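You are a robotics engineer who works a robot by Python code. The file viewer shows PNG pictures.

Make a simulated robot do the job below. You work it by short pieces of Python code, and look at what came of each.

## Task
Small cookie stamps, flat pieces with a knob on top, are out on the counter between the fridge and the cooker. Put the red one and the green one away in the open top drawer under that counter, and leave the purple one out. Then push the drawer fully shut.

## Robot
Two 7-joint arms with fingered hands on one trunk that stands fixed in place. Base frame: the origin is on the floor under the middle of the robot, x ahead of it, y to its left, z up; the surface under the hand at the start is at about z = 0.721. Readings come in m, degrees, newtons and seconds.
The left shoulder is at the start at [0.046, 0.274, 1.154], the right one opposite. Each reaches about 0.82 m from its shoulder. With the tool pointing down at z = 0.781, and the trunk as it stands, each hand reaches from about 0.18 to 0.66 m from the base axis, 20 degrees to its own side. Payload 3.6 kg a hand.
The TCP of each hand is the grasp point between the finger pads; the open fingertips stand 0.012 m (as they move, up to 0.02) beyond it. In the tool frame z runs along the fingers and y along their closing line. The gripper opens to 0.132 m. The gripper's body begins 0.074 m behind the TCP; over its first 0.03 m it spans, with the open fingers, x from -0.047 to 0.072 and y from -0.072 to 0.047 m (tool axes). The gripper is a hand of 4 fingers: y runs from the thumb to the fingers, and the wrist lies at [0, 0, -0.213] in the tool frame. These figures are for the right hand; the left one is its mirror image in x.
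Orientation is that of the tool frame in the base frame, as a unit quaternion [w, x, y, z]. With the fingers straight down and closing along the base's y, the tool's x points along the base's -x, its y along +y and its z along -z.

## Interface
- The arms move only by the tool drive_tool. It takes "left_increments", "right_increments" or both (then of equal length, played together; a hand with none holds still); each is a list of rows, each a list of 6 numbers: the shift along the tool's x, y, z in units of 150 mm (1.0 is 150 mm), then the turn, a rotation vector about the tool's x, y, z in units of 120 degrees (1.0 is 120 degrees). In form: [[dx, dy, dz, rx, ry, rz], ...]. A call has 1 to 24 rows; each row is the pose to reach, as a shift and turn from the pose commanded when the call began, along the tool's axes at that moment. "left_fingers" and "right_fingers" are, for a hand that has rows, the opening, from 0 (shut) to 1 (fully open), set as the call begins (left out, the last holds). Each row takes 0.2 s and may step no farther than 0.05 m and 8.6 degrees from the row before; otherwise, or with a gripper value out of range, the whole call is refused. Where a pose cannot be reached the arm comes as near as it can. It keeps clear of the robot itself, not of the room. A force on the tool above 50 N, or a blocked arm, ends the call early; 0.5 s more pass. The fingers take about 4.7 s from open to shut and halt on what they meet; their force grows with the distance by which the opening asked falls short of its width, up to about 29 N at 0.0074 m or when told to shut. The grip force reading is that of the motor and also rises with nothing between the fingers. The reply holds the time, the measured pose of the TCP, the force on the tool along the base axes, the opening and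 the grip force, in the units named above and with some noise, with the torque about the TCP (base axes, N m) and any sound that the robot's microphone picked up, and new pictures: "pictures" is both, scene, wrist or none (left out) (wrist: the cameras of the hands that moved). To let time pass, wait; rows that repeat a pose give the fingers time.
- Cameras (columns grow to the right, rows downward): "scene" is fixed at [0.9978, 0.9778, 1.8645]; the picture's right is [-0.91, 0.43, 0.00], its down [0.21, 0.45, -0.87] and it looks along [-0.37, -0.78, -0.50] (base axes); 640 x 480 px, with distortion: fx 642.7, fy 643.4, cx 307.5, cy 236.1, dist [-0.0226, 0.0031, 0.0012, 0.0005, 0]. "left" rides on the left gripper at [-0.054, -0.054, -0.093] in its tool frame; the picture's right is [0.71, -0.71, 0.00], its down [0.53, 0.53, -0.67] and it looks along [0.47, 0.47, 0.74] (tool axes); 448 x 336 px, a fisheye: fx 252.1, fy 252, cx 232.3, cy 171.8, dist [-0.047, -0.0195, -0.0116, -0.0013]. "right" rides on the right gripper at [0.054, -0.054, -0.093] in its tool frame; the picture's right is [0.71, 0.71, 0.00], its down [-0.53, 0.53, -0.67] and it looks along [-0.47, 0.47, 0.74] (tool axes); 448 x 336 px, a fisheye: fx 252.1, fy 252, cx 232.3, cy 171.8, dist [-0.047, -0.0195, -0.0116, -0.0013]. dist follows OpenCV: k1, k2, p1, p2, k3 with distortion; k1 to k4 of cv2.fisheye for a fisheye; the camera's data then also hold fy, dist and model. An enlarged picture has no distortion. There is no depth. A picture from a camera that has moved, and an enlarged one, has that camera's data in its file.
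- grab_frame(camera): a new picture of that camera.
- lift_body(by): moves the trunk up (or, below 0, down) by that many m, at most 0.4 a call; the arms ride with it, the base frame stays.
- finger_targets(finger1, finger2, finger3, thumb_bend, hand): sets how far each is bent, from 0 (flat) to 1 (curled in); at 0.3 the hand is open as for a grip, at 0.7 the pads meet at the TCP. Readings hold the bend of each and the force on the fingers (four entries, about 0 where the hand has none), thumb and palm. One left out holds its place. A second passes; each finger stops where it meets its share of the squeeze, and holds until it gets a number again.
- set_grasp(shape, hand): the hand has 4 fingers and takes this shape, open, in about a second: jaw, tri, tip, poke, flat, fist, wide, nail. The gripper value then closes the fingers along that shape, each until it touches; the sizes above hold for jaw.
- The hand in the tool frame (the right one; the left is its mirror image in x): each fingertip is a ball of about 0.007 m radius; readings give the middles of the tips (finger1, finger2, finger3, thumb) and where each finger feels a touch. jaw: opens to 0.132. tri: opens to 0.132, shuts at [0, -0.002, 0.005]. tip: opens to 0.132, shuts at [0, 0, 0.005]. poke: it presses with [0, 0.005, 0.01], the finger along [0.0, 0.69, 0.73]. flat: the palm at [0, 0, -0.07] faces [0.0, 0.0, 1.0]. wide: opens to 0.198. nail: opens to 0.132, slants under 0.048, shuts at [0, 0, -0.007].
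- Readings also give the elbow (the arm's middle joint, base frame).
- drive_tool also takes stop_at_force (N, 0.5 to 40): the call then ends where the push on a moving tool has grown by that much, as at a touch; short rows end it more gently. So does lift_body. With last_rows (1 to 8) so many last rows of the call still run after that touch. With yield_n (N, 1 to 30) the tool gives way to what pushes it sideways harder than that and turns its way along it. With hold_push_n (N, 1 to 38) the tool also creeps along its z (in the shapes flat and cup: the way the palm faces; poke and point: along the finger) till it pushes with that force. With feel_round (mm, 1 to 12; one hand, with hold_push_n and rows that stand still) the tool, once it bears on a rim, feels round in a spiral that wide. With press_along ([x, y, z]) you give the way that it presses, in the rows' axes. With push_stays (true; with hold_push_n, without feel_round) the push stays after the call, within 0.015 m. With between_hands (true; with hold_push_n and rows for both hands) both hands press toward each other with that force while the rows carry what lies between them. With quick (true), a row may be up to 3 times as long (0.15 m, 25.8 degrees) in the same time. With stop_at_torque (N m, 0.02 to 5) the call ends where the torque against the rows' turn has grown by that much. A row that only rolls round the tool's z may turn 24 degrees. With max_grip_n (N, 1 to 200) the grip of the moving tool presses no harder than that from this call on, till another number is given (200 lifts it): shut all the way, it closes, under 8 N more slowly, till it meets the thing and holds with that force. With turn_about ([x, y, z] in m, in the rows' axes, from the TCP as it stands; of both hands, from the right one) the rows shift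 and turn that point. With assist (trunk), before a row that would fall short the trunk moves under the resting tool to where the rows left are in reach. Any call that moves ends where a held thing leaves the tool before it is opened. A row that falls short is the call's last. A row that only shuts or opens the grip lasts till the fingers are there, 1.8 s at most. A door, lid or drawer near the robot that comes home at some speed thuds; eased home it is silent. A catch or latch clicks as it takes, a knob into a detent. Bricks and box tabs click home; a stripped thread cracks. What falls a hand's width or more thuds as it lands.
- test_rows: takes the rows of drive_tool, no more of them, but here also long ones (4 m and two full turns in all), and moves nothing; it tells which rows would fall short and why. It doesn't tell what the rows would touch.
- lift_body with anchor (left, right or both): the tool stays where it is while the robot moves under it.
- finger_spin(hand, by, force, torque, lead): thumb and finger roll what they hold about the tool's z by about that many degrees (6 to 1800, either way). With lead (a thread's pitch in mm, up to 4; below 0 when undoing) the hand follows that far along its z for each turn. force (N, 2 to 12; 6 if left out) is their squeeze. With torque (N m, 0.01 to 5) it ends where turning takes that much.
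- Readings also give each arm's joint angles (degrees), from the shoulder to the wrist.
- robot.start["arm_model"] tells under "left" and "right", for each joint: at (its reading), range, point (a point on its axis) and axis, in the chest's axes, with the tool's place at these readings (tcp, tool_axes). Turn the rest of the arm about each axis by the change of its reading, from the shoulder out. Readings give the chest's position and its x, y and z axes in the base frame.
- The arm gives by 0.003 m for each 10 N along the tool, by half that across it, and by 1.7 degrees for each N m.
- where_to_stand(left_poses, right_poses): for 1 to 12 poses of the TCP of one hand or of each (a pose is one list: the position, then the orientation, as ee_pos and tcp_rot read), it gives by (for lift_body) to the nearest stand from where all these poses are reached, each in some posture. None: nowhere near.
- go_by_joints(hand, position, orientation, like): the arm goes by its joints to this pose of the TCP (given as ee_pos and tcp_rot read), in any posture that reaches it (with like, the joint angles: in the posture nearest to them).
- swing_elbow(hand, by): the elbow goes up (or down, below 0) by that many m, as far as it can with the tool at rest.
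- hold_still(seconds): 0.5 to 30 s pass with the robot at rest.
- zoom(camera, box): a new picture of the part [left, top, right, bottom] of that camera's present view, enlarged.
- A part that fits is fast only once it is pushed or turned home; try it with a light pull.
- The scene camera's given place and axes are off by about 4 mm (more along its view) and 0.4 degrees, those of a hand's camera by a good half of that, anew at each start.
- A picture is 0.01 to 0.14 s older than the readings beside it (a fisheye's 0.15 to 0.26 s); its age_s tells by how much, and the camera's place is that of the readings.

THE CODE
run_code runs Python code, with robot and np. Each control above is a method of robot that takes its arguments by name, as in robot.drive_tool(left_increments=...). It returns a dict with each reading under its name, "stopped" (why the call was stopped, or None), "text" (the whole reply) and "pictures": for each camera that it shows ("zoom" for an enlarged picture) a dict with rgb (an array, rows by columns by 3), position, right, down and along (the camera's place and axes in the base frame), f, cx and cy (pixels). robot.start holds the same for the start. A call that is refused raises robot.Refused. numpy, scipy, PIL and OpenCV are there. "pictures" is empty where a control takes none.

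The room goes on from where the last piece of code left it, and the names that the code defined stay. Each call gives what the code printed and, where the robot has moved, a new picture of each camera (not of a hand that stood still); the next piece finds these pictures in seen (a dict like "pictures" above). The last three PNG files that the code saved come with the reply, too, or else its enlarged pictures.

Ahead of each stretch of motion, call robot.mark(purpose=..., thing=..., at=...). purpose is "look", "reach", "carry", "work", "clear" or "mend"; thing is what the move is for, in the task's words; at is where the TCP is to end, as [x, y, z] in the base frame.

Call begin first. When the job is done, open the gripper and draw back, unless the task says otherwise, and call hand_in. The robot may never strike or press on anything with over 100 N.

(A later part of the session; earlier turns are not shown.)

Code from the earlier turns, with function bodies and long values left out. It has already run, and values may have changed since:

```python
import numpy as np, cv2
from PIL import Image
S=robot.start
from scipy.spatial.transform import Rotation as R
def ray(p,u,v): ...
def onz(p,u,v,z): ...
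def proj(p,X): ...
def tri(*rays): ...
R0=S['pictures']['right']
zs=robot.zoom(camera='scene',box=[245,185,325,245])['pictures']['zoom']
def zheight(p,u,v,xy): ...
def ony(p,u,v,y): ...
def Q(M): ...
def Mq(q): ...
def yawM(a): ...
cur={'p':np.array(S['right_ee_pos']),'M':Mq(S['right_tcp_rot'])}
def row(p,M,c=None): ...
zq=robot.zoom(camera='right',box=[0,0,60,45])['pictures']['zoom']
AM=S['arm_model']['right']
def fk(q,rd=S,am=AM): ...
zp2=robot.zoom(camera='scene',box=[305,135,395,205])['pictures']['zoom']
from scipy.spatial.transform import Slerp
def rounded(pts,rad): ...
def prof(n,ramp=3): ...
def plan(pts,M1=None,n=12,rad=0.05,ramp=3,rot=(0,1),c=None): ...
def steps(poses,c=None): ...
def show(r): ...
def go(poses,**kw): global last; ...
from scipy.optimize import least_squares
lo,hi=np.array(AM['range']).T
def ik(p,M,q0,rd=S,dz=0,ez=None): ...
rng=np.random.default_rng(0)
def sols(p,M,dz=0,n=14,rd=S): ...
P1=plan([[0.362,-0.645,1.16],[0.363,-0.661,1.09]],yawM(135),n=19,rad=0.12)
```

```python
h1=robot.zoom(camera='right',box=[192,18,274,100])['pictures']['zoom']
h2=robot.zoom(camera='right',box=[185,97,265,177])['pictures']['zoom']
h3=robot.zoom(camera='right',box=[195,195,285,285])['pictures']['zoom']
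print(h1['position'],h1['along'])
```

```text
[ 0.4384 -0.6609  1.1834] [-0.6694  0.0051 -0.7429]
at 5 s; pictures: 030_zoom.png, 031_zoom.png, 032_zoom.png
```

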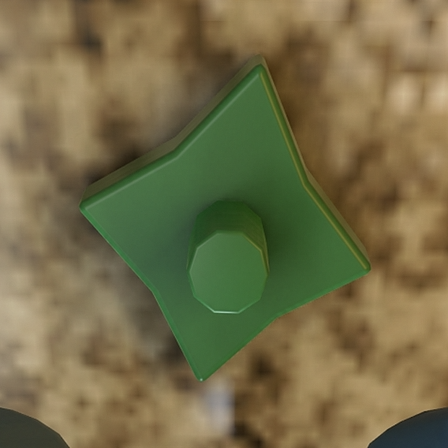

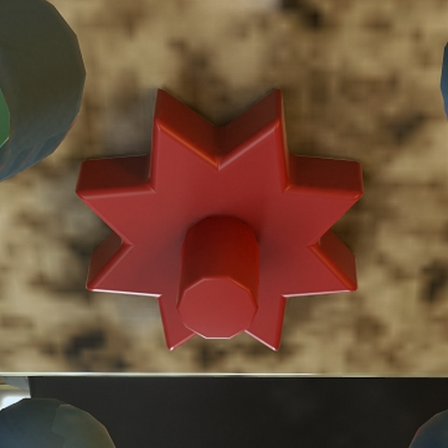

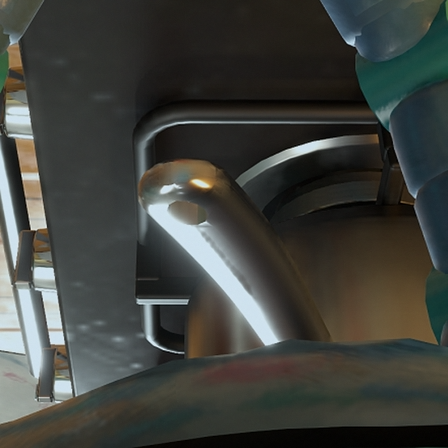

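```python
print('green',tri(ray(h1,228,272),ray(zs,179,183)),tri(ray(h1,228,272),ray(zq,372,212)),onz(h1,228,272,0.954))
print('red',tri(ray(h2,217,308),ray(zs,441,142)),onz(h2,217,308,0.954))
print('handle end',tri(ray(h3,178,190),ray(zp2,88,284)))
print('counter side edge',onz(h2,220,375,0.914))
def test(W,M=None,k=3):
    pp=[cur['p']]+[np.array(w) for w in W]; rows=[]
    for a,b in zip(pp,pp[1:]):
        for i in range(1,k+1): rows.append(row(a+(b-a)*i/k,cur['M'] if M is None else M))
    return robot.test_rows(right_increments=rows)['text']
for x in (0.42,0.5,0.58):
    print(x,test([[0.362,-0.662,0.952],[0.362,-0.662,0.99],[x,-0.508,0.98],[x,-0.508,0.757]],k=6))
```

```text
green (array([ 0.3659, -0.6612,  0.9551]), [0.0024077751051009453, 0.002407775105100951]) (array([ 0.3634, -0.6625,  0.9423]), [0.0012919424532091396, 0.001291942453209214]) [ 0.368  -0.6616  0.954 ]
red (array([ 0.2605, -0.6491,  0.9543]), [0.002798942827407093, 0.00279894282740679]) [ 0.2638 -0.6492  0.954 ]
handle end (array([ 0.1998, -0.6577,  1.0293]), [0.001534979652112926, 0.0015349796521128775])
counter side edge [ 0.2114 -0.6473  0.914 ]
0.42 right hand would fall short: row 22, 23, 24 (row 22: joint 1, 2 at its end (1 is at the shoulder); short by 0.004 m and 0.0 degrees; another posture of the arm reaches the last pose; with assist the robot looks for a place from which the rows are in reach)
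right fingertips at the last pose, as now bent (base frame): [[0.442, -0.529, 0.753], [0.399, -0.529, 0.753], [0.399, -0.486, 0.753], [0.442, -0.486, 0.753]]
0.5 right hand would fall short: row 19, 20, 21, 22, 23, 24 (row 19: joint 1, 2 at its end (1 is at the shoulder); short by 0.025 m and 0.0 degrees; another posture of the arm reaches the last pose; with assist the robot looks for a place from which the rows are in reach)
right fingertips at the last pose, as now bent (base frame): [[0.522, -0.529, 0.753], [0.479, -0.529, 0.753], [0.479, -0.486, 0.753], [0.522, -0.486, 0.753]]
0.58 right hand would fall short: row 16, 17, 18, 19, 20, 21, 22, 23, 24 (row 16: joint 1, 2 at its end (1 is at the shoulder); short by 0.02 m and 0.0 degrees; another posture of the arm reaches the last pose; with assist the robot looks for a place from which the rows are in reach)
right fingertips at the last pose, as now bent (base frame): [[0.602, -0.529, 0.753], [0.559, -0.529, 0.753], [0.559, -0.486, 0.753], [0.602, -0.486, 0.753]]
at 5 s; pictures: scene
```

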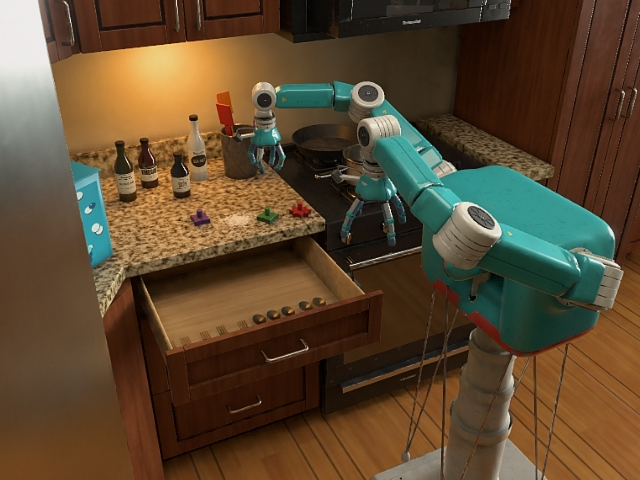

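```python
q0=np.array(last['right_joint angles'])
def ikfix(p,M,q0,j,val,rd=S):
    def f(q):
        t,m,pts=fk(q,rd)
        return np.array([*(t-p),*(0.3*R.from_matrix(m@M.T).as_rotvec()),1e-3*(q[j]-val)])
    s=least_squares(f,np.clip(q0,lo+.1,hi-.1),bounds=(lo,hi),x_scale=50,max_nfev=80)
    return s.x,np.linalg.norm(s.fun[:6])
def manifold(q,p,M,n=30,st=6,sg=1):
    prev=None;out=[]
    for i in range(n):
        t,m,pts=fk(q);J=np.zeros((6,7))
        for k in range(7):
            d=np.zeros(7);d[k]=.01;t2,m2,_=fk(q+d);J[:,k]=np.r_[t2-t,0.3*R.from_matrix(m2@m.T).as_rotvec()]/.01
        v=np.linalg.svd(J)[2][-1]
        if prev is None: v*=sg*np.sign(v[0])
        elif v@prev<0:v=-v
        prev=v; q,e=ik(p,M,q+st*v)
        if e>1e-3:break
        out.append(q)
    return out
for q in manifold(q0,cur['p'],cur['M'],n=20,st=8): print(np.round(q),fk(q)[2][3])
print('other branch')
pg=np.array([0.366,-0.6612,1.0])
for v in (0,10,20,30,40,50,60,70):
    for qi in ([v,100,-v,70,-80,85,-58],):
        q,e=ikfix(pg,yawM(135),np.array(qi,float),0,v)
        path=np.array([fk(q0+(q-q0)*u)[0] for u in np.linspace(0,1,21)])
        print(np.round(q),fk(q)[2][3],round(e,4),'dev',np.abs(path[:,:2]-pg[:2]).max(0),'zmin',path[:,2].min().round(3))
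```

```text
[-29. 126.  17.  63. -52.  89. -66.] [ 0.1012 -0.5383  1.2891]
[-27. 128.  11.  64. -49.  87. -67.] [ 0.1038 -0.5323  1.2971]
[-26. 130.   6.  64. -44.  85. -69.] [ 0.1074 -0.5252  1.3056]
[-26. 133.   1.  64. -40.  83. -71.] [ 0.112  -0.5172  1.3139]
[-26. 136.  -4.  64. -35.  82. -74.] [ 0.1177 -0.5085  1.3216]
[-27. 139.  -8.  64. -29.  80. -76.] [ 0.1243 -0.4993  1.3285]
[-28. 142. -12.  64. -24.  78. -79.] [ 0.1316 -0.49    1.3343]
[-29. 144. -16.  64. -19.  77. -82.] [ 0.1395 -0.4806  1.339 ]
[-31. 147. -19.  63. -14.  77. -85.] [ 0.1471 -0.4723  1.3421]
[-31. 147. -20.  63. -14.  77. -85.] [ 0.1474 -0.4719  1.3423]
[-31. 147. -20.  63. -14.  77. -85.] [ 0.1474 -0.4719  1.3423]
[-31. 147. -20.  63. -14.  77. -85.] [ 0.1474 -0.4719  1.3423]
[-31. 147. -20.  63. -14.  77. -85.] [ 0.1474 -0.4719  1.3423]
[-31. 147. -20.  63. -14.  77. -85.] [ 0.1474 -0.4719  1.3423]
[-31. 147. -20.  63. -14.  77. -85.] [ 0.1474 -0.4719  1.3423]
[-31. 147. -20.  63. -14.  77. -85.] [ 0.1474 -0.4719  1.3423]
[-31. 147. -20.  63. -14.  77. -85.] [ 0.1474 -0.4719  1.3423]
[-31. 147. -20.  63. -14.  77. -85.] [ 0.1474 -0.4719  1.3423]
[-31. 147. -20.  63. -14.  77. -85.] [ 0.1474 -0.4719  1.3423]
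[-31. 147. -20.  63. -14.  77. -85.] [ 0.1474 -0.4719  1.3423]
other branch
[ 13.  94.   0.  79. -88. 100. -53.] [ 0.0773 -0.5912  1.1564] 0.0106 dev [0.0414 0.027 ] zmin 0.998
[ 17.  91.   0.  77. -92. 104. -53.] [ 0.0878 -0.5907  1.1425] 0.0049 dev [0.0457 0.0317] zmin 0.999
[ 20.  89.   0.  76. -95. 107. -54.] [ 0.0969 -0.5894  1.1334] 0.0001 dev [0.0487 0.0356] zmin 1.0
[ 30. 101. -26.  76. -79.  94. -55.] [ 0.0876 -0.5851  1.1899] 0.0 dev [0.0407 0.0341] zmin 1.0
[ 40. 103. -40.  77. -76.  90. -55.] [ 0.0876 -0.5823  1.2037] 0.0 dev [0.0416 0.0364] zmin 1.0
[ 50. 104. -52.  77. -74.  89. -56.] [ 0.088  -0.5804  1.212 ] 0.0 dev [0.0437 0.0392] zmin 1.0
[ 60. 105. -64.  78. -73.  87. -56.] [ 0.0885 -0.5789  1.2181] 0.0 dev [0.0463 0.0423] zmin 1.0
[ 70. 105. -75.  78. -72.  86. -56.] [ 0.0891 -0.5775  1.2231] 0.0 dev [0.049  0.0454] zmin 1.0
at 5 s; pictures: none, as the robot has not moved
```

```python
robot.mark(purpose='reach',thing='green cookie stamp',at=[0.3665,-0.6613,0.949])
r=robot.go_by_joints(hand='right',position=[0.3665,-0.6613,1.0],orientation=[float(v) for v in Q(yawM(135))],like=[40,103,-40,77,-76,90,-55]); last=r
show(r); cur['p']=np.array([0.3665,-0.6613,1.0]);cur['M']=yawM(135)
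h4=robot.zoom(camera='right',box=[170,45,295,170])['pictures']['zoom']
```

```text
stopped: None
clock: 7.8
right_ee_pos: [0.3657, -0.6604, 0.9998]
right_tcp_rot: [0.0, 0.923, -0.384, -0.001]
right_wrist_force: [-0.6, 0.2, 0.2]
right_ft_torque: [0.02, -0.04, 0.01]
right_gripper_width: 0.048
right_finger_force: 0.0
right_shape: jaw
right_bend: [0.56, 0.56, 0.56, 0.55]
right_finger forces: [0.1, 0.1, 0.1, 0.0, 0.0, 0.0]
right_fingertips: [[0.0296, 0.0003, 0.0054], [-0.0005, 0.03, 0.0055], [-0.0298, 0.0009, 0.005], [0.0001, -0.0296, 0.0048]]
right_joint angles: [37.9, 102.5, -36.9, 76.6, -76.5, 91.4, -54.8]
right_elbow: [0.0867, -0.5836, 1.1991]
trunk travel left (down, up): [-0.403, 0.273]
chest position: [0.0091, -0.0, 1.1257]
chest axes: [[0.9993, -0.0002, -0.0375], [0.0002, 1.0, 0.0], [0.0375, 0.0, 0.9993]]
at 8 s; pictures: scene, right, 038_zoom.png
```

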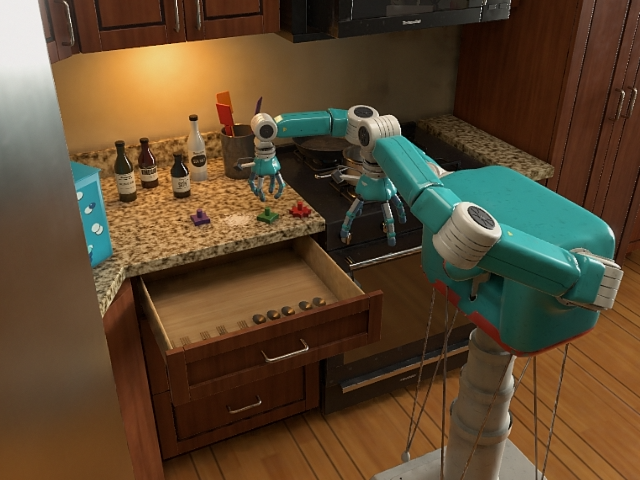

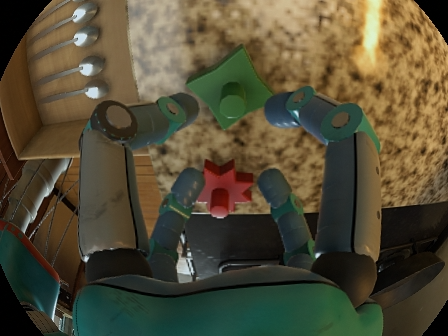

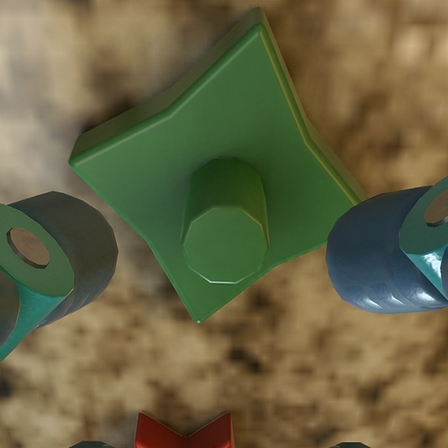

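```python
print('knob',tri(ray(h1,228,272),ray(h4,225,245)),tri(ray(h1,228,272),ray(h4,225,245),ray(zs,179,183)),onz(h4,225,245,0.954))
for a,b in [((80,208),(70,163)),((261,66),(261,24)),((200,380),(199,321))]: print('plate top',tri(ray(h1,*a),ray(h4,*b)))
H4=seen['right']
print('red',tri(ray(h2,217,308),ray(H4,219.5,211.5)))
Mm=Mq(last['right_tcp_rot'])
for t in last['right_fingertips']: print(proj(H4,np.array(last['right_ee_pos'])+Mm@t))
for x in (0.38,0.45,0.5):
    print(x,test([[0.366,-0.661,0.95],[0.366,-0.661,0.99],[x,-0.508,0.98],[x,-0.508,0.757]],k=6))
print('counter edge',onz(H4,126,20,0.914),onz(H4,136,90,0.914),'spoon tips',onz(H4,108,90,0.735),onz(H4,104,66,0.735),onz(H4,101,37,0.735),onz(H4,98,11,0.735))
```

```text
knob (array([ 0.3657, -0.6601,  0.9463]), [0.0016169403037117384, 0.001616940303711701]) (array([ 0.3673, -0.6598,  0.9551]), [0.002048118744973732, 0.00293225532769581, 0.0035552575448814963]) [ 0.3697 -0.6585  0.954 ]
plate top (array([ 0.3745, -0.6269,  0.9279]), [0.0013170199675130226, 0.0013170199675129766])
plate top (array([ 0.3992, -0.6673,  0.918 ]), [0.0016672227330519847, 0.0016672227330520502])
plate top (array([ 0.331 , -0.6531,  0.9201]), [0.0013679957128399421, 0.0013679957128399504])
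red (array([ 0.2552, -0.6472,  0.9426]), [0.0014872637271079283, 0.001487263727107942])
[284.4124 115.8326]
[274.1508 183.2126]
[198.9665 183.9568]
[190.1409 115.4907]
0.38 every row is in reach
right fingertips at the last pose, as now bent (base frame): [[0.401, -0.529, 0.752], [0.359, -0.529, 0.752], [0.359, -0.487, 0.752], [0.401, -0.487, 0.752]]
0.45 every row is in reach
right fingertips at the last pose, as now bent (base frame): [[0.471, -0.529, 0.752], [0.429, -0.529, 0.752], [0.429, -0.487, 0.752], [0.471, -0.487, 0.752]]
0.5 every row is in reach
right fingertips at the last pose, as now bent (base frame): [[0.521, -0.529, 0.752], [0.479, -0.529, 0.752], [0.479, -0.487, 0.752], [0.521, -0.487, 0.752]]
counter edge [ 0.4285 -0.581   0.914 ] [ 0.368  -0.5811  0.914 ] spoon tips [ 0.3014 -0.4509  0.735 ] [ 0.3458 -0.4528  0.735 ] [ 0.3976 -0.4558  0.735 ] [ 0.4457 -0.4549  0.735 ]
at 8 s; pictures: scene
```

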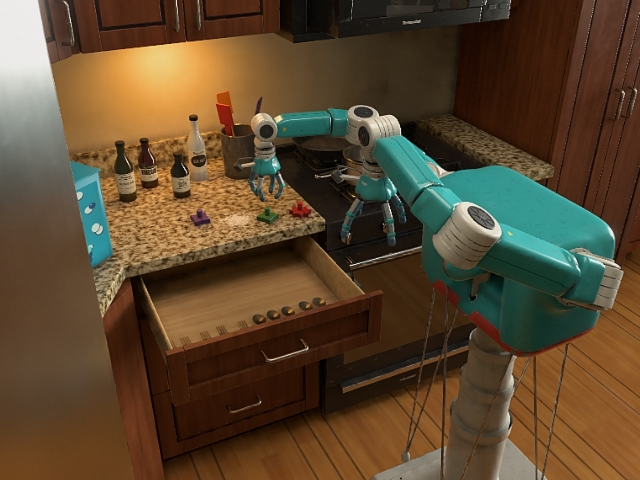

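```python
s4=robot.zoom(camera='scene',box=[228,168,308,228])['pictures']['zoom']
im=s4['rgb'].copy()
for t in last['right_fingertips']:
    uv=proj(s4,cur['p']+cur['M']@t);print(uv);cv2.circle(im,tuple(int(round(a)) for a in uv),18,(255,255,0),1)
for zz in (0.944,0.954):
    uv=proj(s4,[0.366,-0.66,zz]);print(uv);cv2.circle(im,tuple(int(round(a)) for a in uv),2,(255,0,255),-1)
Image.fromarray(im).resize((1280,960),Image.LANCZOS).save('s4.png')
h5=robot.zoom(camera='right',box=[160,70,310,220])['pictures']['zoom']
im=h5['rgb'].copy()
for t in last['right_fingertips']:
    X=np.array(last['right_ee_pos'])+Mm@t
    uv=proj(h5,X);cv2.circle(im,tuple(int(round(a)) for a in uv),int(h5['f']*0.007/((X-h5['position'])@h5['along'])),(255,255,0),1)
Image.fromarray(im).resize((896,896),Image.LANCZOS).save('h5.png')
print(h5['position'],h4['position'],h5['along'],h4['along'])
```

```text
[233.0091 217.0254]
[335.8921 196.824 ]
[377.6194 239.0156]
[272.9674 260.6426]
[310.861 348.15 ]
[310.0388 325.0784]
[ 0.4408 -0.6587  1.092 ] [ 0.4408 -0.6587  1.092 ] [-0.6704  0.004  -0.7419] [-0.6704  0.004  -0.7419]
at 8 s; pictures: s4.png, h5.png
```

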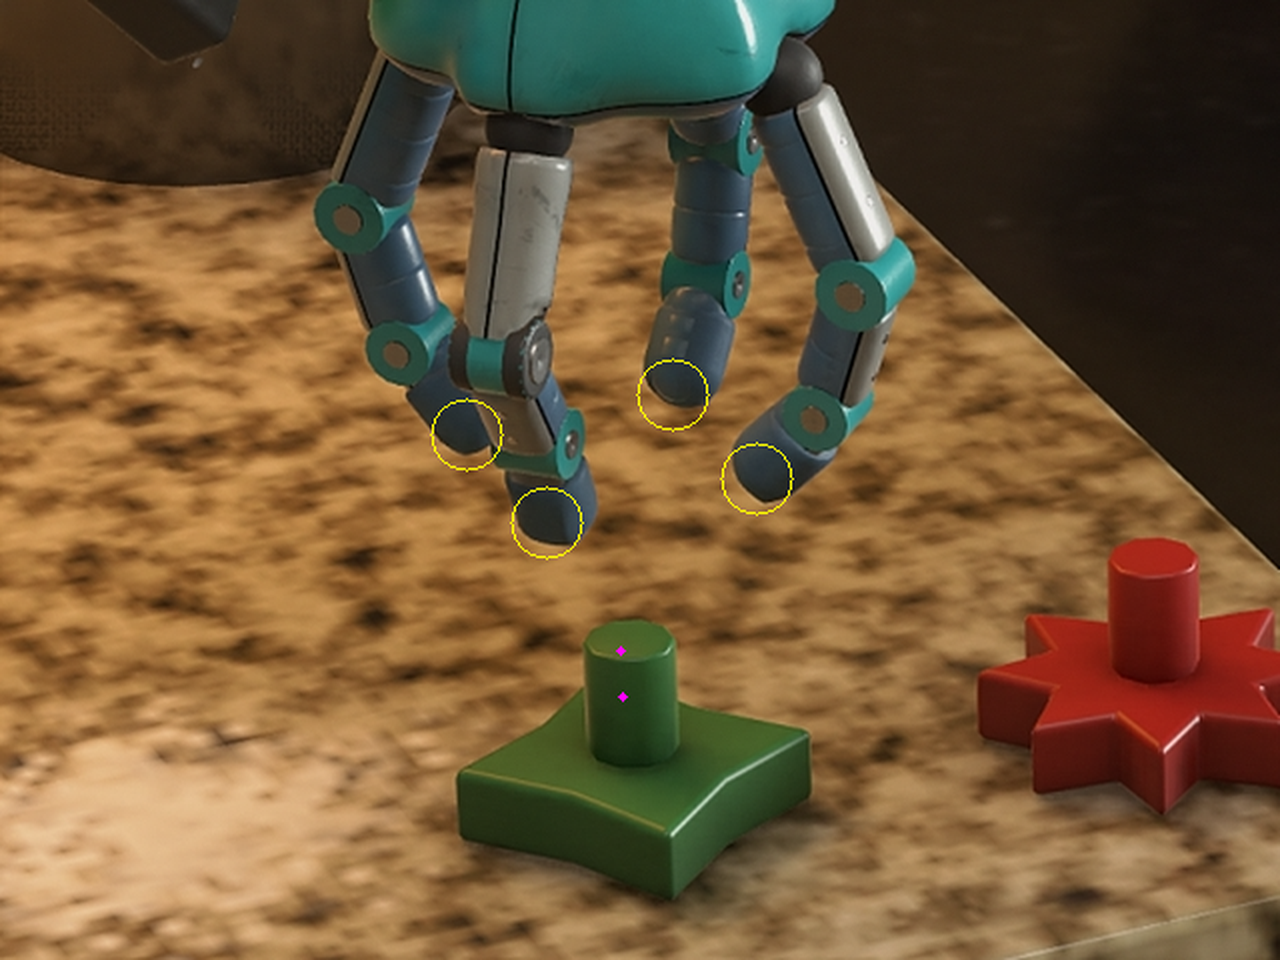

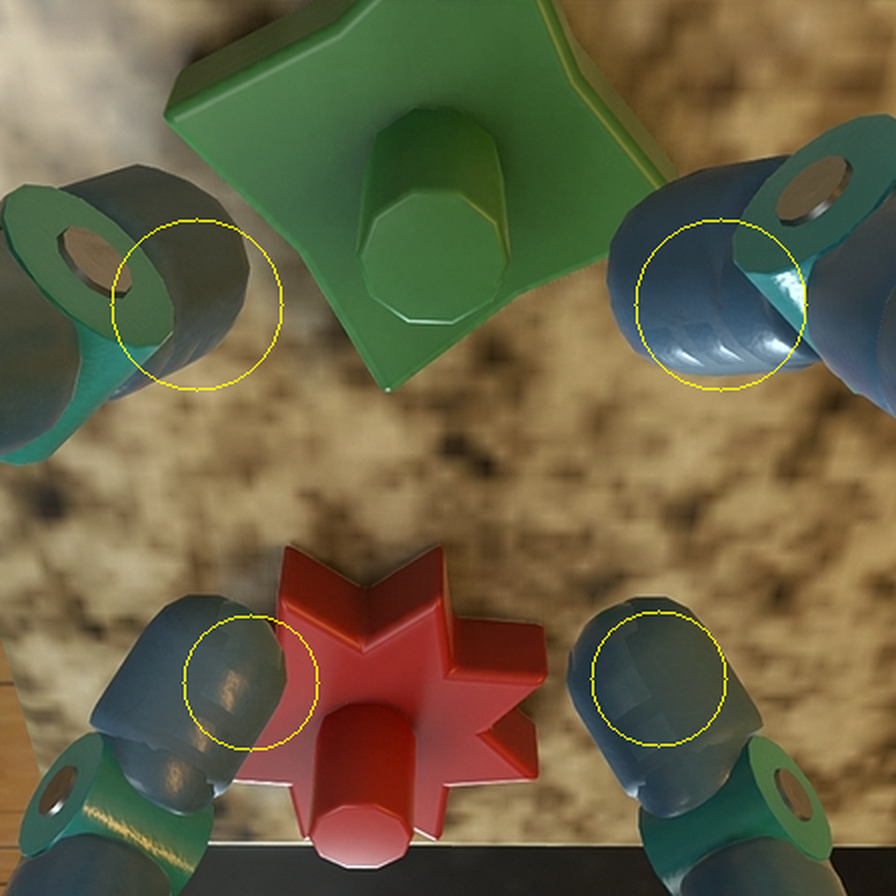

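```python
r=go(plan([[0.367,-0.6612,0.9475]],n=5,ramp=2))
r=go([(cur['p'],cur['M'])]*2,right_fingers=0.0,max_grip_n=12)
s5=robot.zoom(camera='scene',box=[228,172,308,232])
```

```text
stopped: None
clock: 9.2
right_ee_pos: [0.3674, -0.6605, 0.9488]
right_tcp_rot: [-0.001, 0.923, -0.384, -0.002]
right_wrist_force: [-0.6, -0.2, -0.5]
right_ft_torque: [-0.03, 0.0, -0.01]
right_gripper_width: 0.048
right_finger_force: 0.0
right_shape: jaw
right_bend: [0.56, 0.56, 0.56, 0.55]
right_finger forces: [0.0, 0.0, 0.1, 0.1, 0.0, 0.1]
right_fingertips: [[0.0296, 0.0003, 0.0054], [-0.0005, 0.03, 0.0055], [-0.0298, 0.0009, 0.005], [0.0001, -0.0296, 0.0048]]
right_joint angles: [32.8, 100.9, -39.0, 78.3, -76.4, 83.7, -54.3]
right_elbow: [0.0899, -0.5848, 1.1863]
right joints allow a turn about the tool's z of: [220.0, -110.0]
trunk travel left (down, up): [-0.403, 0.273]
chest position: [0.0092, -0.0, 1.1256]
chest axes: [[0.9993, -0.0001, -0.0376], [0.0001, 1.0, 0.0001], [0.0376, -0.0001, 0.9993]]
stopped: None
clock: 11.5
right_ee_pos: [0.3674, -0.6607, 0.9489]
right_tcp_rot: [-0.001, 0.923, -0.384, -0.002]
right_wrist_force: [-0.2, 0.7, 1.1]
right_mean force: [0.01, 0.05, 0.11]
right_ft_torque: [0.01, -0.04, -0.03]
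right_gripper_width: 0.0115
right_finger_force: 12.1
right_shape: jaw
right_bend: [0.67, 0.65, 0.67, 0.68]
right_finger forces: [9.4, 12.2, 9.4, 0.1, 11.2, 0.1]
right_fingertips: [[0.013, 0.0004, 0.0047], [-0.0002, 0.0156, 0.0049], [-0.0132, 0.0, 0.0041], [-0.0008, -0.0103, 0.005]]
right_touch: [[0.0084, 0.0017, 0.0046], [-0.0001, 0.0123, 0.0047], [-0.0089, 0.0014, 0.0039], [-0.0001, -0.0066, 0.0053]]
right_joint angles: [32.8, 100.9, -38.9, 78.3, -76.4, 83.7, -54.3]
right_elbow: [0.0899, -0.5848, 1.1863]
right joints allow a turn about the tool's z of: [220.0, -110.0]
trunk travel left (down, up): [-0.403, 0.273]
chest position: [0.0092, -0.0, 1.1256]
chest axes: [[0.9993, 0.0, -0.0376], [0.0, 1.0, 0.0001], [0.0376, -0.0001, 0.9993]]
at 12 s; pictures: scene, right, 048_zoom.png
```

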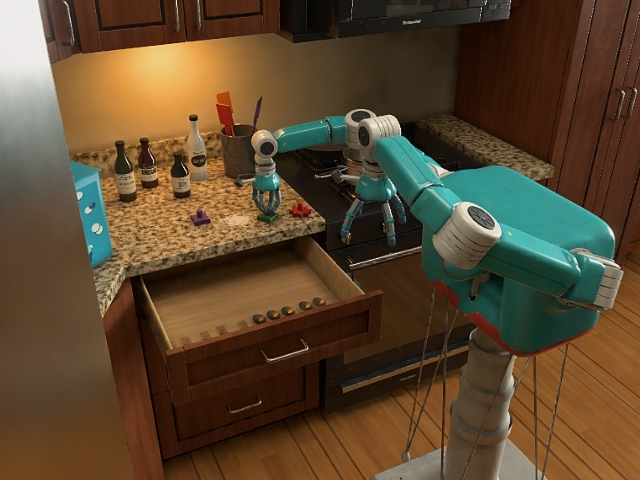

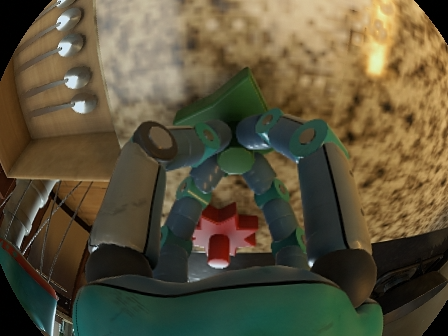

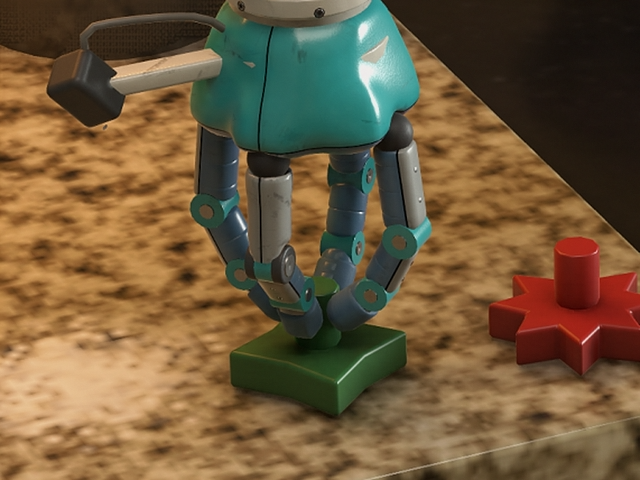

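```python
def segd(a,b,c,d):
    t=np.linspace(0,1,25)[:,None];A=a+(b-a)*t;B=np.array(c)+(np.array(d)-c)*t
    return np.linalg.norm(A[:,None]-B[None],axis=2).min()
def jac(q,rd=S):
    t,m,_=fk(q,rd);J=np.zeros((6,7))
    for k in range(7):
        d=np.zeros(7);d[k]=.01;t2,m2,_=fk(q+d,rd);J[:,k]=np.r_[t2-t,0.3*R.from_matrix(m2@m.T).as_rotvec()]/.01
    return t,m,J
def follow(q,p,M):
    for i in range(8):
        t,m,J=jac(q);e=np.r_[p-t,0.3*R.from_matrix(M@m.T).as_rotvec()]
        if np.linalg.norm(e)<1e-4:break
        dq=np.linalg.pinv(J)@e; dq*=min(1,10/np.abs(dq).max()); q=q+dq
    return q
def potd(pts):
    t=np.linspace(0,1,25)[:,None];A=np.r_[pts[1]+(pts[3]-pts[1])*t,pts[3]+(pts[5]-pts[3])*t]
    rr=np.maximum(0,np.linalg.norm(A[:,:2]-[0.0,-0.725],axis=1)-0.095);dz=np.maximum(0,A[:,2]-1.05)
    return np.hypot(rr,dz).min(),segd(pts[3],pts[5],np.array([0.08,-0.7,1.025]),[0.205,-0.655,1.03])
def sim(poses,q=None,every=3):
    q=np.array(last['right_joint angles']) if q is None else q
    for i,(p,M) in enumerate(poses):
        q=follow(q,p,M);pts=fk(q)[2]
        if i%every==0 or i==len(poses)-1: print(np.round(p,3),np.round(q),'elbow',np.round(pts[3],3),'pot',np.round(potd(pts),3))
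    return q
for x in (0.48,0.57):
    P2=plan([[0.367,-0.661,0.995],[x,-0.506,0.995],[x,-0.506,0.772]],n=18,rad=[0.03,0.045])
    print(x,steps(P2),robot.test_rows(right_increments=[row(*a) for a in P2]+[row([x,-0.506,0.745],cur['M'])])['text']);sim(P2)
```

```text
0.48 (np.float64(0.028938205175566445), np.float64(0.0)) every row is in reach
right fingertips at the last pose, as now bent (base frame): [[0.489, -0.515, 0.74], [0.469, -0.517, 0.74], [0.471, -0.497, 0.741], [0.487, -0.499, 0.74]]
[ 0.367 -0.661  0.955] [ 33. 101. -39.  78. -77.  84. -55.] elbow [ 0.088 -0.585  1.189] pot [0.156 0.154]
[ 0.388 -0.632  0.995] [ 41.  98. -36.  79. -80.  93. -49.] elbow [ 0.104 -0.583  1.187] pot [0.159 0.173]
[ 0.439 -0.562  0.995] [ 51.  88. -37.  82. -87. 100. -37.] elbow [ 0.154 -0.573  1.159] pot [0.163 0.159]
[ 0.48  -0.507  0.96 ] [ 55.  78. -40.  82. -93.  99. -30.] elbow [ 0.197 -0.554  1.13 ] pot [0.184 0.142]
[ 0.48  -0.506  0.873] [ 47.  74. -43.  81. -97.  89. -30.] elbow [ 0.194 -0.553  1.094] pot [0.171 0.121]
[ 0.48  -0.506  0.794] [  43.   68.  -46.   76. -101.   81.  -32.] elbow [ 0.197 -0.543  1.057] pot [0.174 0.116]
[ 0.48  -0.506  0.772] [  42.   67.  -46.   74. -103.   79.  -33.] elbow [ 0.199 -0.539  1.047] pot [0.178 0.118]
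0.57 (np.float64(0.03317692545675155), np.float64(0.0)) every row is in reach
right fingertips at the last pose, as now bent (base frame): [[0.579, -0.515, 0.74], [0.559, -0.517, 0.74], [0.561, -0.497, 0.741], [0.577, -0.499, 0.74]]
[ 0.367 -0.661  0.956] [ 33. 101. -39.  78. -76.  84. -55.] elbow [ 0.088 -0.585  1.19 ] pot [0.157 0.154]
[ 0.404 -0.633  0.995] [ 45.  94. -36.  75. -84.  96. -50.] elbow [ 0.121 -0.581  1.175] pot [0.156 0.165]
[ 0.483 -0.572  0.995] [ 60.  78. -40.  68. -95. 103. -43.] elbow [ 0.201 -0.552  1.146] pot [0.196 0.155]
[ 0.56  -0.513  0.985] [  72.   62.  -45.   51. -103.  103.  -44.] elbow [ 0.278 -0.491  1.139] pot [0.28 0.21]
[ 0.57  -0.506  0.888] [  64.   57.  -47.   48. -105.   93.  -44.] elbow [ 0.282 -0.482  1.094] pot [0.277 0.199]
[ 0.57  -0.506  0.797] [  59.   50.  -48.   39. -107.   83.  -48.] elbow [ 0.287 -0.462  1.054] pot [0.289 0.211]
[ 0.57  -0.506  0.772] [  59.   48.  -48.   34. -107.   80.  -51.] elbow [ 0.292 -0.451  1.043] pot [0.297 0.223]
at 12 s; pictures: scene
```

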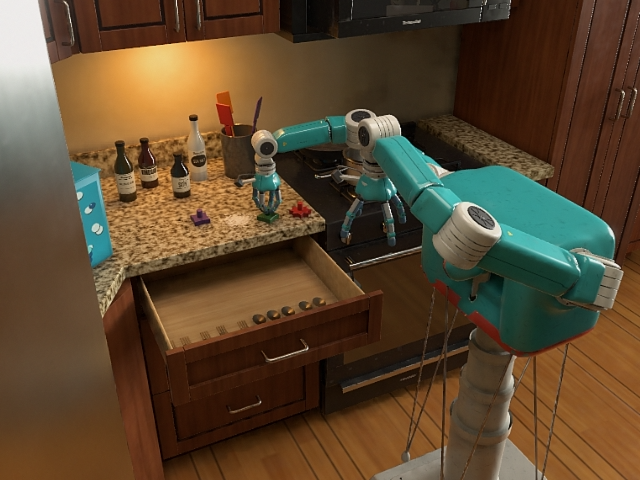

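```python
robot.mark(purpose='carry',thing='green cookie stamp',at=[0.555,-0.508,0.754])
P2=plan([[0.367,-0.661,0.995],[0.555,-0.508,0.995],[0.555,-0.508,0.771]],n=18,rad=[0.03,0.045])
r=go(P2)
if not r['stopped']:
    r=go(plan([[0.555,-0.508,0.744]],n=9,ramp=0),stop_at_force=2.5)
s5=robot.zoom(camera='scene',box=[150,200,330,335])
```

```text
stopped: stopped in row 14 (right hand): the force on the tool passed its limit at 65 N (the readings are from after the stop); the commanded pose is now the measured one
clock: 15.1
right_ee_pos: [0.5593, -0.5072, 0.9395]
right_tcp_rot: [-0.001, 0.923, -0.385, 0.008]
right_wrist_force: [-0.2, -0.3, 5.5]
right_ft_torque: [-0.04, 0.06, -0.05]
right_gripper_width: 0.0127
right_finger_force: 12.3
right_shape: jaw
right_bend: [0.67, 0.64, 0.68, 0.68]
right_finger forces: [11.5, 13.8, 10.7, 0.0, 10.0, 0.0]
right_fingertips: [[0.0132, -0.0002, 0.0035], [-0.0005, 0.0174, 0.0053], [-0.0112, 0.0006, 0.0025], [-0.0004, -0.0082, 0.0033]]
right_touch: [[0.0092, 0.0009, 0.0034], [-0.001, 0.0126, 0.0052], [-0.0083, 0.0008, 0.0029], [0.0005, -0.0036, 0.0036]]
right_joint angles: [66.3, 62.5, -46.1, 55.5, -102.1, 97.4, -40.6]
right_elbow: [0.2657, -0.499, 1.117]
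right joints allow a turn about the tool's z of: [210.0, -130.0]
trunk travel left (down, up): [-0.404, 0.272]
chest position: [0.0088, 0.0004, 1.1257]
chest axes: [[0.9993, 0.0, -0.0372], [0.0, 1.0, -0.0003], [0.0372, 0.0003, 0.9993]]
stops so far: 1, the hardest at 65 N
stopped in row 14 (right hand): the force on the tool passed its limit at 65 N (the readings are from after the stop); the commanded pose is now the measured one
at 15 s; hardest force stop 65 N; pictures: scene, right, 054_zoom.png
```

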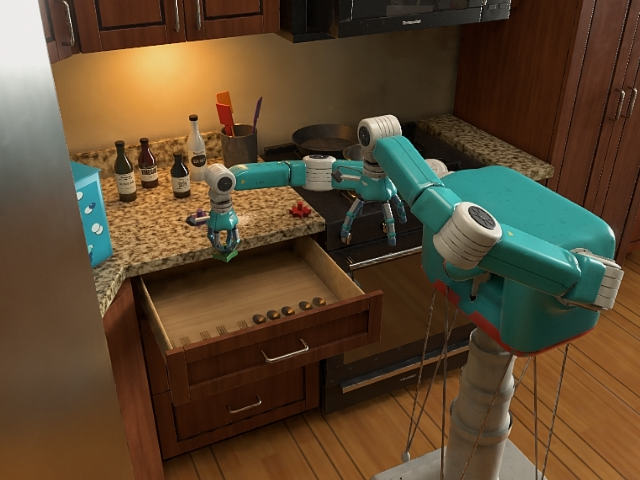

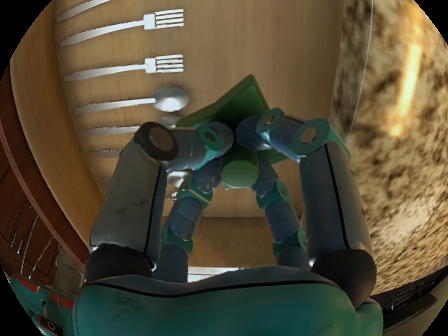

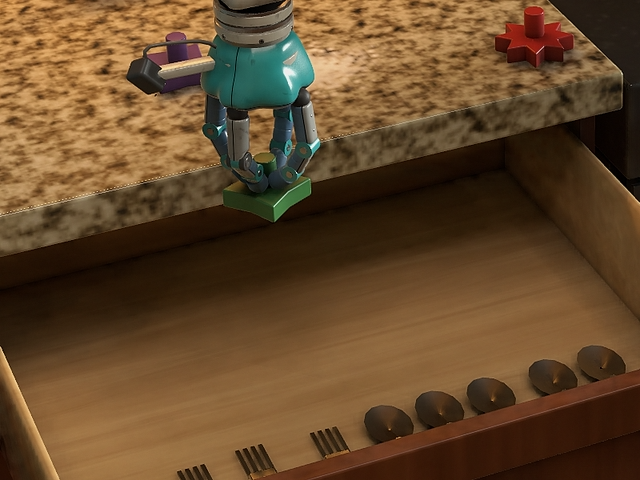

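```python
s6=robot.zoom(camera='scene',box=[186,220,266,280])['pictures']['zoom']
s7=robot.zoom(camera='scene',box=[70,200,270,350])['pictures']['zoom']
h6=robot.zoom(camera='right',box=[200,0,420,200])['pictures']['zoom']
```

```text
at 15 s; pictures: 056_zoom.png, 057_zoom.png, 058_zoom.png
```

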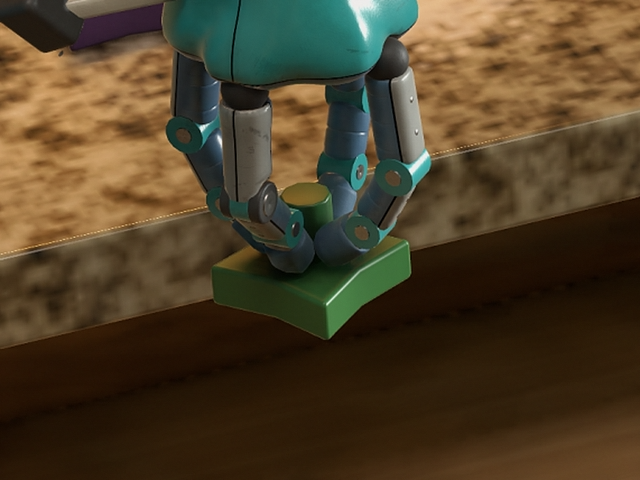

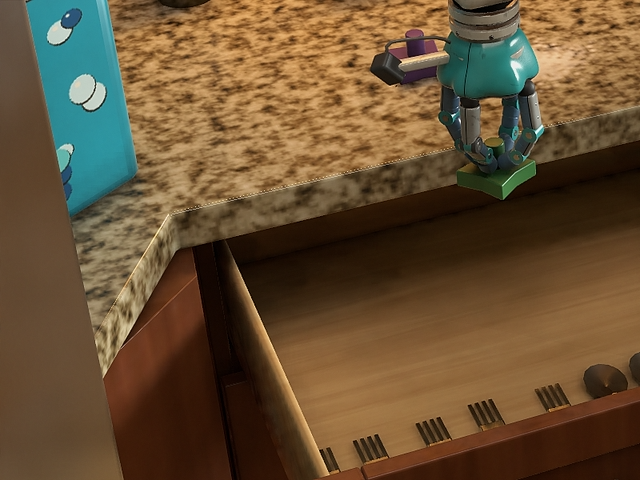

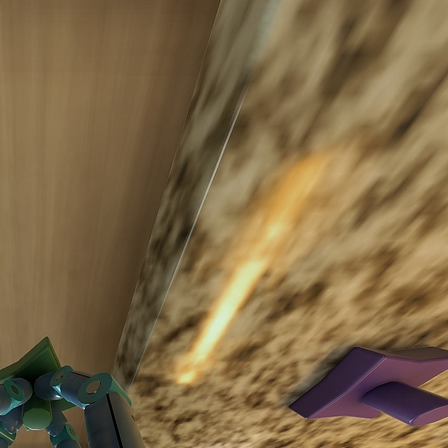

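```python
print('corner',onz(s7,170,214,0.914),'diag',onz(s7,97,335,0.914))
for uv in [(165,662),(205,668),(140,455),(195,545)]: print(uv,onz(R0,uv[0]/3,uv[1]/3,0.914))
print('stamp bottom corner',zheight(s6,329,339,[0.565,-0.474]))
print('dotted end',onz(s6,500,138,0.914))
Image.fromarray(R0['rgb'][120:320,0:220]).resize((1100,1000),Image.BICUBIC).save('a.png')
```

```text
corner [ 0.8252 -0.5796  0.914 ] diag [ 0.9121 -0.4262  0.914 ]
(165, 662) [ 1.094  -0.4882  0.914 ]
(205, 668) [ 1.0466 -0.4413  0.914 ]
(140, 455) [ 0.7894 -0.5841  0.914 ]
(195, 545) [ 0.8483 -0.5038  0.914 ]
stamp bottom corner [ 0.5607 -0.4727  0.9186]
dotted end [ 0.4557 -0.5853  0.914 ]
at 15 s; pictures: a.png
```

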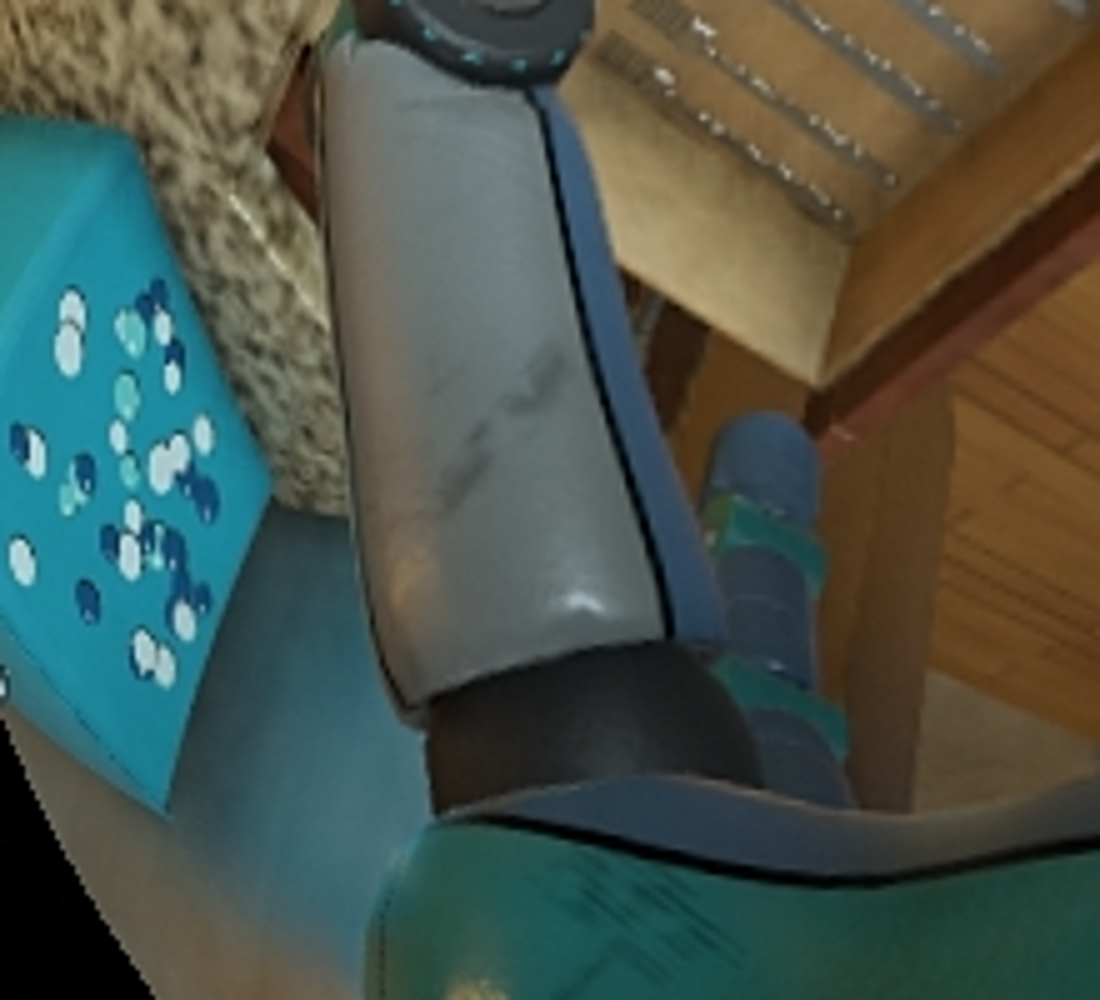

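```python
def hull(p): return (p[1]-(-0.583+0.283*(p[0]-0.204)))*0.962
P3=plan([[0.559,-0.507,0.975],[0.31,-0.455,0.975],[0.31,-0.455,0.80],[0.305,-0.497,0.775],[0.305,-0.497,0.747]],yawM(150),n=24,rad=0.03,rot=(0,0.5))
print('as is');sim(P3,every=4)
qn=np.array(last['right_joint angles'])
for dz in (0.06,0.1,0.14):
    print('trunk up',dz);sim([(p-[0,0,dz],M) for p,M in P3],every=4)
ms=manifold(qn,cur['p'],cur['M'],n=12,st=8)
for q in ms[1::2]:print(np.round(q),fk(q)[2][3])
for k in (5,8):
    print('elbow up');sim(P3,q=ms[k],every=4)
```

```text
as is
[ 0.559 -0.507  0.946] [  67.   63.  -46.   56. -102.   98.  -41.] elbow [ 0.269 -0.499  1.12 ] pot [0.265 0.191]
[ 0.5   -0.495  0.975] [ 60.  74. -41.  78. -95. 101. -34.] elbow [ 0.217 -0.542  1.131] pot [0.206 0.152]
[ 0.404 -0.475  0.975] [ 45.  91. -34. 105. -84.  95. -29.] elbow [ 0.135 -0.579  1.16 ] pot [0.152 0.163]
[ 0.314 -0.456  0.962] [ 30. 112. -33. 125. -74.  75. -30.] elbow [ 0.058 -0.573  1.242] pot [0.203 0.228]
[ 0.31  -0.455  0.866] [ 23. 102. -39. 125. -90.  68. -24.] elbow [ 0.077 -0.587  1.188] pot [0.151 0.169]
[ 0.306 -0.485  0.78 ] [  17.   95.  -45.  117. -100.   61.  -28.] elbow [ 0.08  -0.592  1.139] pot [0.108 0.121]
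[ 0.305 -0.497  0.747] [  16.   91.  -47.  112. -103.   58.  -30.] elbow [ 0.081 -0.592  1.117] pot [0.091 0.109]
trunk up 0.06
[ 0.559 -0.507  0.886] [  61.   60.  -47.   55. -103.   92.  -41.] elbow [ 0.267 -0.498  1.092] pot [0.258 0.18 ]
[ 0.5   -0.495  0.915] [ 54.  72. -42.  79. -97.  94. -34.] elbow [ 0.213 -0.543  1.106] pot [0.193 0.136]
[ 0.404 -0.475  0.915] [ 39.  88. -37. 105. -89.  88. -28.] elbow [ 0.134 -0.58   1.138] pot [0.135 0.143]
[ 0.314 -0.456  0.902] [ 24. 106. -35. 125. -84.  71. -26.] elbow [ 0.071 -0.583  1.208] pot [0.17  0.189]
[ 0.31  -0.455  0.806] [  19.   94.  -42.  122. -100.   66.  -23.] elbow [ 0.085 -0.591  1.14 ] pot [0.11  0.136]
[ 0.306 -0.485  0.72 ] [  15.   86.  -47.  110. -108.   59.  -28.] elbow [ 0.085 -0.589  1.088] pot [0.076 0.11 ]
[ 0.305 -0.497  0.687] [  14.   82.  -49.  104. -110.   57.  -31.] elbow [ 0.086 -0.585  1.067] pot [0.071 0.108]
trunk up 0.1
[ 0.559 -0.507  0.846] [  59.   58.  -48.   53. -104.   87.  -42.] elbow [ 0.267 -0.493  1.074] pot [0.259 0.179]
[ 0.5   -0.495  0.875] [ 50.  71. -44.  78. -99.  90. -35.] elbow [ 0.212 -0.542  1.089] pot [0.189 0.128]
[ 0.404 -0.475  0.875] [ 36.  86. -39. 105. -93.  84. -28.] elbow [ 0.136 -0.58   1.121] pot [0.126 0.128]
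[ 0.314 -0.456  0.862] [ 22. 101. -37. 124. -91.  69. -24.] elbow [ 0.078 -0.588  1.179] pot [0.144 0.164]
[ 0.31  -0.455  0.766] [  17.   89.  -44.  118. -106.   65.  -22.] elbow [ 0.089 -0.59   1.108] pot [0.088 0.122]
[ 0.306 -0.485  0.68 ] [  14.   80.  -49.  105. -112.   58.  -29.] elbow [ 0.088 -0.583  1.057] pot [0.073 0.11 ]
[ 0.305 -0.497  0.647] [  13.   76.  -50.   98. -113.   55.  -33.] elbow [ 0.089 -0.577  1.036] pot [0.078 0.113]
trunk up 0.14
[ 0.559 -0.507  0.806] [  57.   55.  -48.   49. -105.   83.  -44.] elbow [ 0.27  -0.484  1.056] pot [0.265 0.185]
[ 0.5   -0.495  0.835] [  48.   68.  -45.   76. -101.   86.  -35.] elbow [ 0.212 -0.538  1.071] pot [0.189 0.125]
[ 0.404 -0.475  0.835] [ 33.  83. -41. 103. -97.  80. -29.] elbow [ 0.138 -0.578  1.101] pot [0.118 0.115]
[ 0.314 -0.456  0.822] [ 20.  96. -40. 122. -97.  67. -23.] elbow [ 0.084 -0.591  1.149] pot [0.118 0.142]
[ 0.31  -0.455  0.726] [  16.   83.  -46.  114. -111.   63.  -23.] elbow [ 0.092 -0.586  1.077] pot [0.077 0.114]
[ 0.306 -0.485  0.64 ] [  14.   74.  -51.   98. -115.   55.  -31.] elbow [ 0.092 -0.573  1.027] pot [0.082 0.115]
[ 0.305 -0.497  0.607] [  13.   70.  -52.   91. -115.   52.  -35.] elbow [ 0.094 -0.565  1.006] pot [0.09  0.124]
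[ 71.  65. -58.  56. -94.  93. -40.] [ 0.2669 -0.5024  1.1364]
[ 76.  67. -70.  56. -86.  88. -40.] [ 0.2665 -0.5024  1.1552]
[ 82.  68. -82.  56. -79.  84. -40.] [ 0.2673 -0.4998  1.1733]
[ 87.  68. -94.  56. -71.  80. -41.] [ 0.2692 -0.4949  1.1905]
[  93.   67. -106.   56.  -63.   76.  -43.] [ 0.2722 -0.4877  1.2066]
[  98.   66. -118.   56.  -55.   72.  -45.] [ 0.2763 -0.4783  1.2215]
elbow up
[ 0.559 -0.507  0.946] [ 82.  68. -82.  56. -78.  84. -41.] elbow [ 0.267 -0.5    1.176] pot [0.281 0.222]
[ 0.5   -0.495  0.975] [ 83.  82. -81.  79. -78.  85. -35.] elbow [ 0.212 -0.538  1.202] pot [0.241 0.208]
[ 0.404 -0.475  0.975] [ 81.  98. -80. 106. -77.  82. -31.] elbow [ 0.132 -0.569  1.221] pot [0.203 0.213]
[ 0.314 -0.456  0.962] [ 79. 112. -82. 127. -77.  76. -29.] elbow [ 0.058 -0.576  1.237] pot [0.197 0.225]
[ 0.31  -0.455  0.866] [ 69. 105. -90. 127. -90.  62. -24.] elbow [ 0.087 -0.58   1.215] pot [0.18  0.181]
[ 0.306 -0.485  0.78 ] [ 60.  99. -96. 118. -98.  49. -26.] elbow [ 0.112 -0.582  1.185] pot [0.157 0.135]
[ 0.305 -0.497  0.747] [ 57.  95. -98. 113. -99.  45. -27.] elbow [ 0.123 -0.582  1.168] pot [0.149 0.12 ]
elbow up
[ 0.559 -0.507  0.946] [  91.   68. -100.   56.  -67.   78.  -43.] elbow [ 0.27  -0.491  1.201] pot [0.297 0.246]
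[ 0.5   -0.495  0.975] [  96.   81. -101.   79.  -70.   79.  -37.] elbow [ 0.213 -0.529  1.232] pot [0.265 0.238]
[ 0.404 -0.475  0.975] [  99.   97. -101.  106.  -75.   78.  -32.] elbow [ 0.133 -0.563  1.241] pot [0.222 0.228]
[ 0.314 -0.456  0.962] [  99.  112. -102.  127.  -79.   77.  -29.] elbow [ 0.057 -0.577  1.235] pot [0.196 0.224]
[ 0.31  -0.455  0.866] [  89.  105. -111.  126.  -91.   60.  -24.] elbow [ 0.091 -0.577  1.224] pot [0.189 0.184]
[ 0.306 -0.485  0.78 ] [  78.   97. -117.  117.  -97.   45.  -25.] elbow [ 0.125 -0.576  1.2  ] pot [0.175 0.142]
[ 0.305 -0.497  0.747] [  74.   93. -119.  112.  -98.   39.  -26.] elbow [ 0.141 -0.574  1.186] pot [0.171 0.128]
at 15 s; pictures: none, as the robot has not moved
```

```python
robot.mark(purpose='mend',thing='green cookie stamp',at=[0.312,-0.465,0.955])
r=robot.swing_elbow(hand='right',by=0.045);last=r;show(r)
cur['p']=np.array(r['right_ee_pos']);cur['M']=Mq(r['right_tcp_rot'])
P3=plan([cur['p']+[0,0,0.04],[0.312,-0.465,0.98],[0.312,-0.465,0.953]],yawM(150),n=12,rad=0.025)
print(steps(P3))
t=robot.test_rows(right_increments=[row(*a) for a in P3]+[row(p,yawM(150)) for p in ([0.312,-0.465,0.87],[0.312,-0.465,0.79],[0.305,-0.498,0.775],[0.305,-0.498,0.74])])['text'];print(t)
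if 'every row' in t: r=go(P3)
```

```text
stopped: None
clock: 16.4
right_ee_pos: [0.5589, -0.5075, 0.9398]
right_tcp_rot: [-0.001, 0.923, -0.385, 0.008]
right_wrist_force: [0.9, -0.4, 2.9]
right_ft_torque: [0.0, 0.05, 0.0]
right_gripper_width: 0.0128
right_finger_force: 12.2
right_shape: jaw
right_bend: [0.67, 0.64, 0.68, 0.68]
right_finger forces: [11.1, 14.0, 10.5, 0.1, 9.9, 0.0]
right_fingertips: [[0.0132, -0.0002, 0.0035], [-0.0005, 0.0174, 0.0053], [-0.0108, -0.0004, 0.0044], [-0.0006, -0.0092, 0.0035]]
right_touch: [[0.0088, 0.0005, 0.0037], [-0.0003, 0.0126, 0.0056], [-0.0085, 0.0008, 0.0044], [0.0005, -0.0045, 0.004]]
right_joint angles: [77.2, 67.5, -72.7, 56.1, -84.2, 87.2, -39.9]
right_elbow: [0.2684, -0.5043, 1.1605]
trunk travel left (down, up): [-0.404, 0.272]
chest position: [0.0093, 0.0017, 1.1269]
chest axes: [[0.9993, 0.0001, -0.0372], [-0.0001, 1.0, -0.0001], [0.0372, 0.0001, 0.9993]]
stops so far: 1, the hardest at 65 N
(np.float64(0.033200597918688964), np.float64(1.701280719319623))
every row is in reach
right fingertips at the last pose, as now bent (base frame): [[0.316, -0.505, 0.735], [0.296, -0.513, 0.734], [0.295, -0.492, 0.735], [0.309, -0.49, 0.735]]
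stopped: None
clock: 19.2
right_ee_pos: [0.3107, -0.4664, 0.9536]
right_tcp_rot: [-0.004, 0.965, -0.261, 0.0]
right_wrist_force: [0.3, -0.2, -0.5]
right_ft_torque: [0.0, -0.03, 0.02]
right_gripper_width: 0.0127
right_finger_force: 12.0
right_shape: jaw
right_bend: [0.67, 0.64, 0.68, 0.68]
right_finger forces: [10.6, 13.7, 10.3, 0.1, 9.7, 0.0]
right_fingertips: [[0.0132, -0.0002, 0.0035], [-0.0005, 0.0174, 0.0053], [-0.0108, -0.0004, 0.0044], [-0.0006, -0.0092, 0.0035]]
right_touch: [[0.0082, 0.001, 0.0039], [0.0, 0.0129, 0.0051], [-0.0083, 0.0011, 0.0036], [-0.0007, -0.0052, 0.0039]]
right_joint angles: [64.1, 112.8, -69.3, 125.7, -76.5, 73.8, -31.6]
right_elbow: [0.0502, -0.5751, 1.2399]
right joints allow a turn about the tool's z of: [200.0, -140.0]
trunk travel left (down, up): [-0.404, 0.272]
chest position: [0.0092, 0.0015, 1.1268]
chest axes: [[0.9993, 0.0001, -0.0372], [-0.0001, 1.0, 0.0001], [0.0372, -0.0001, 0.9993]]
stops so far: 1, the hardest at 65 N
at 19 s; pictures: scene, right
```

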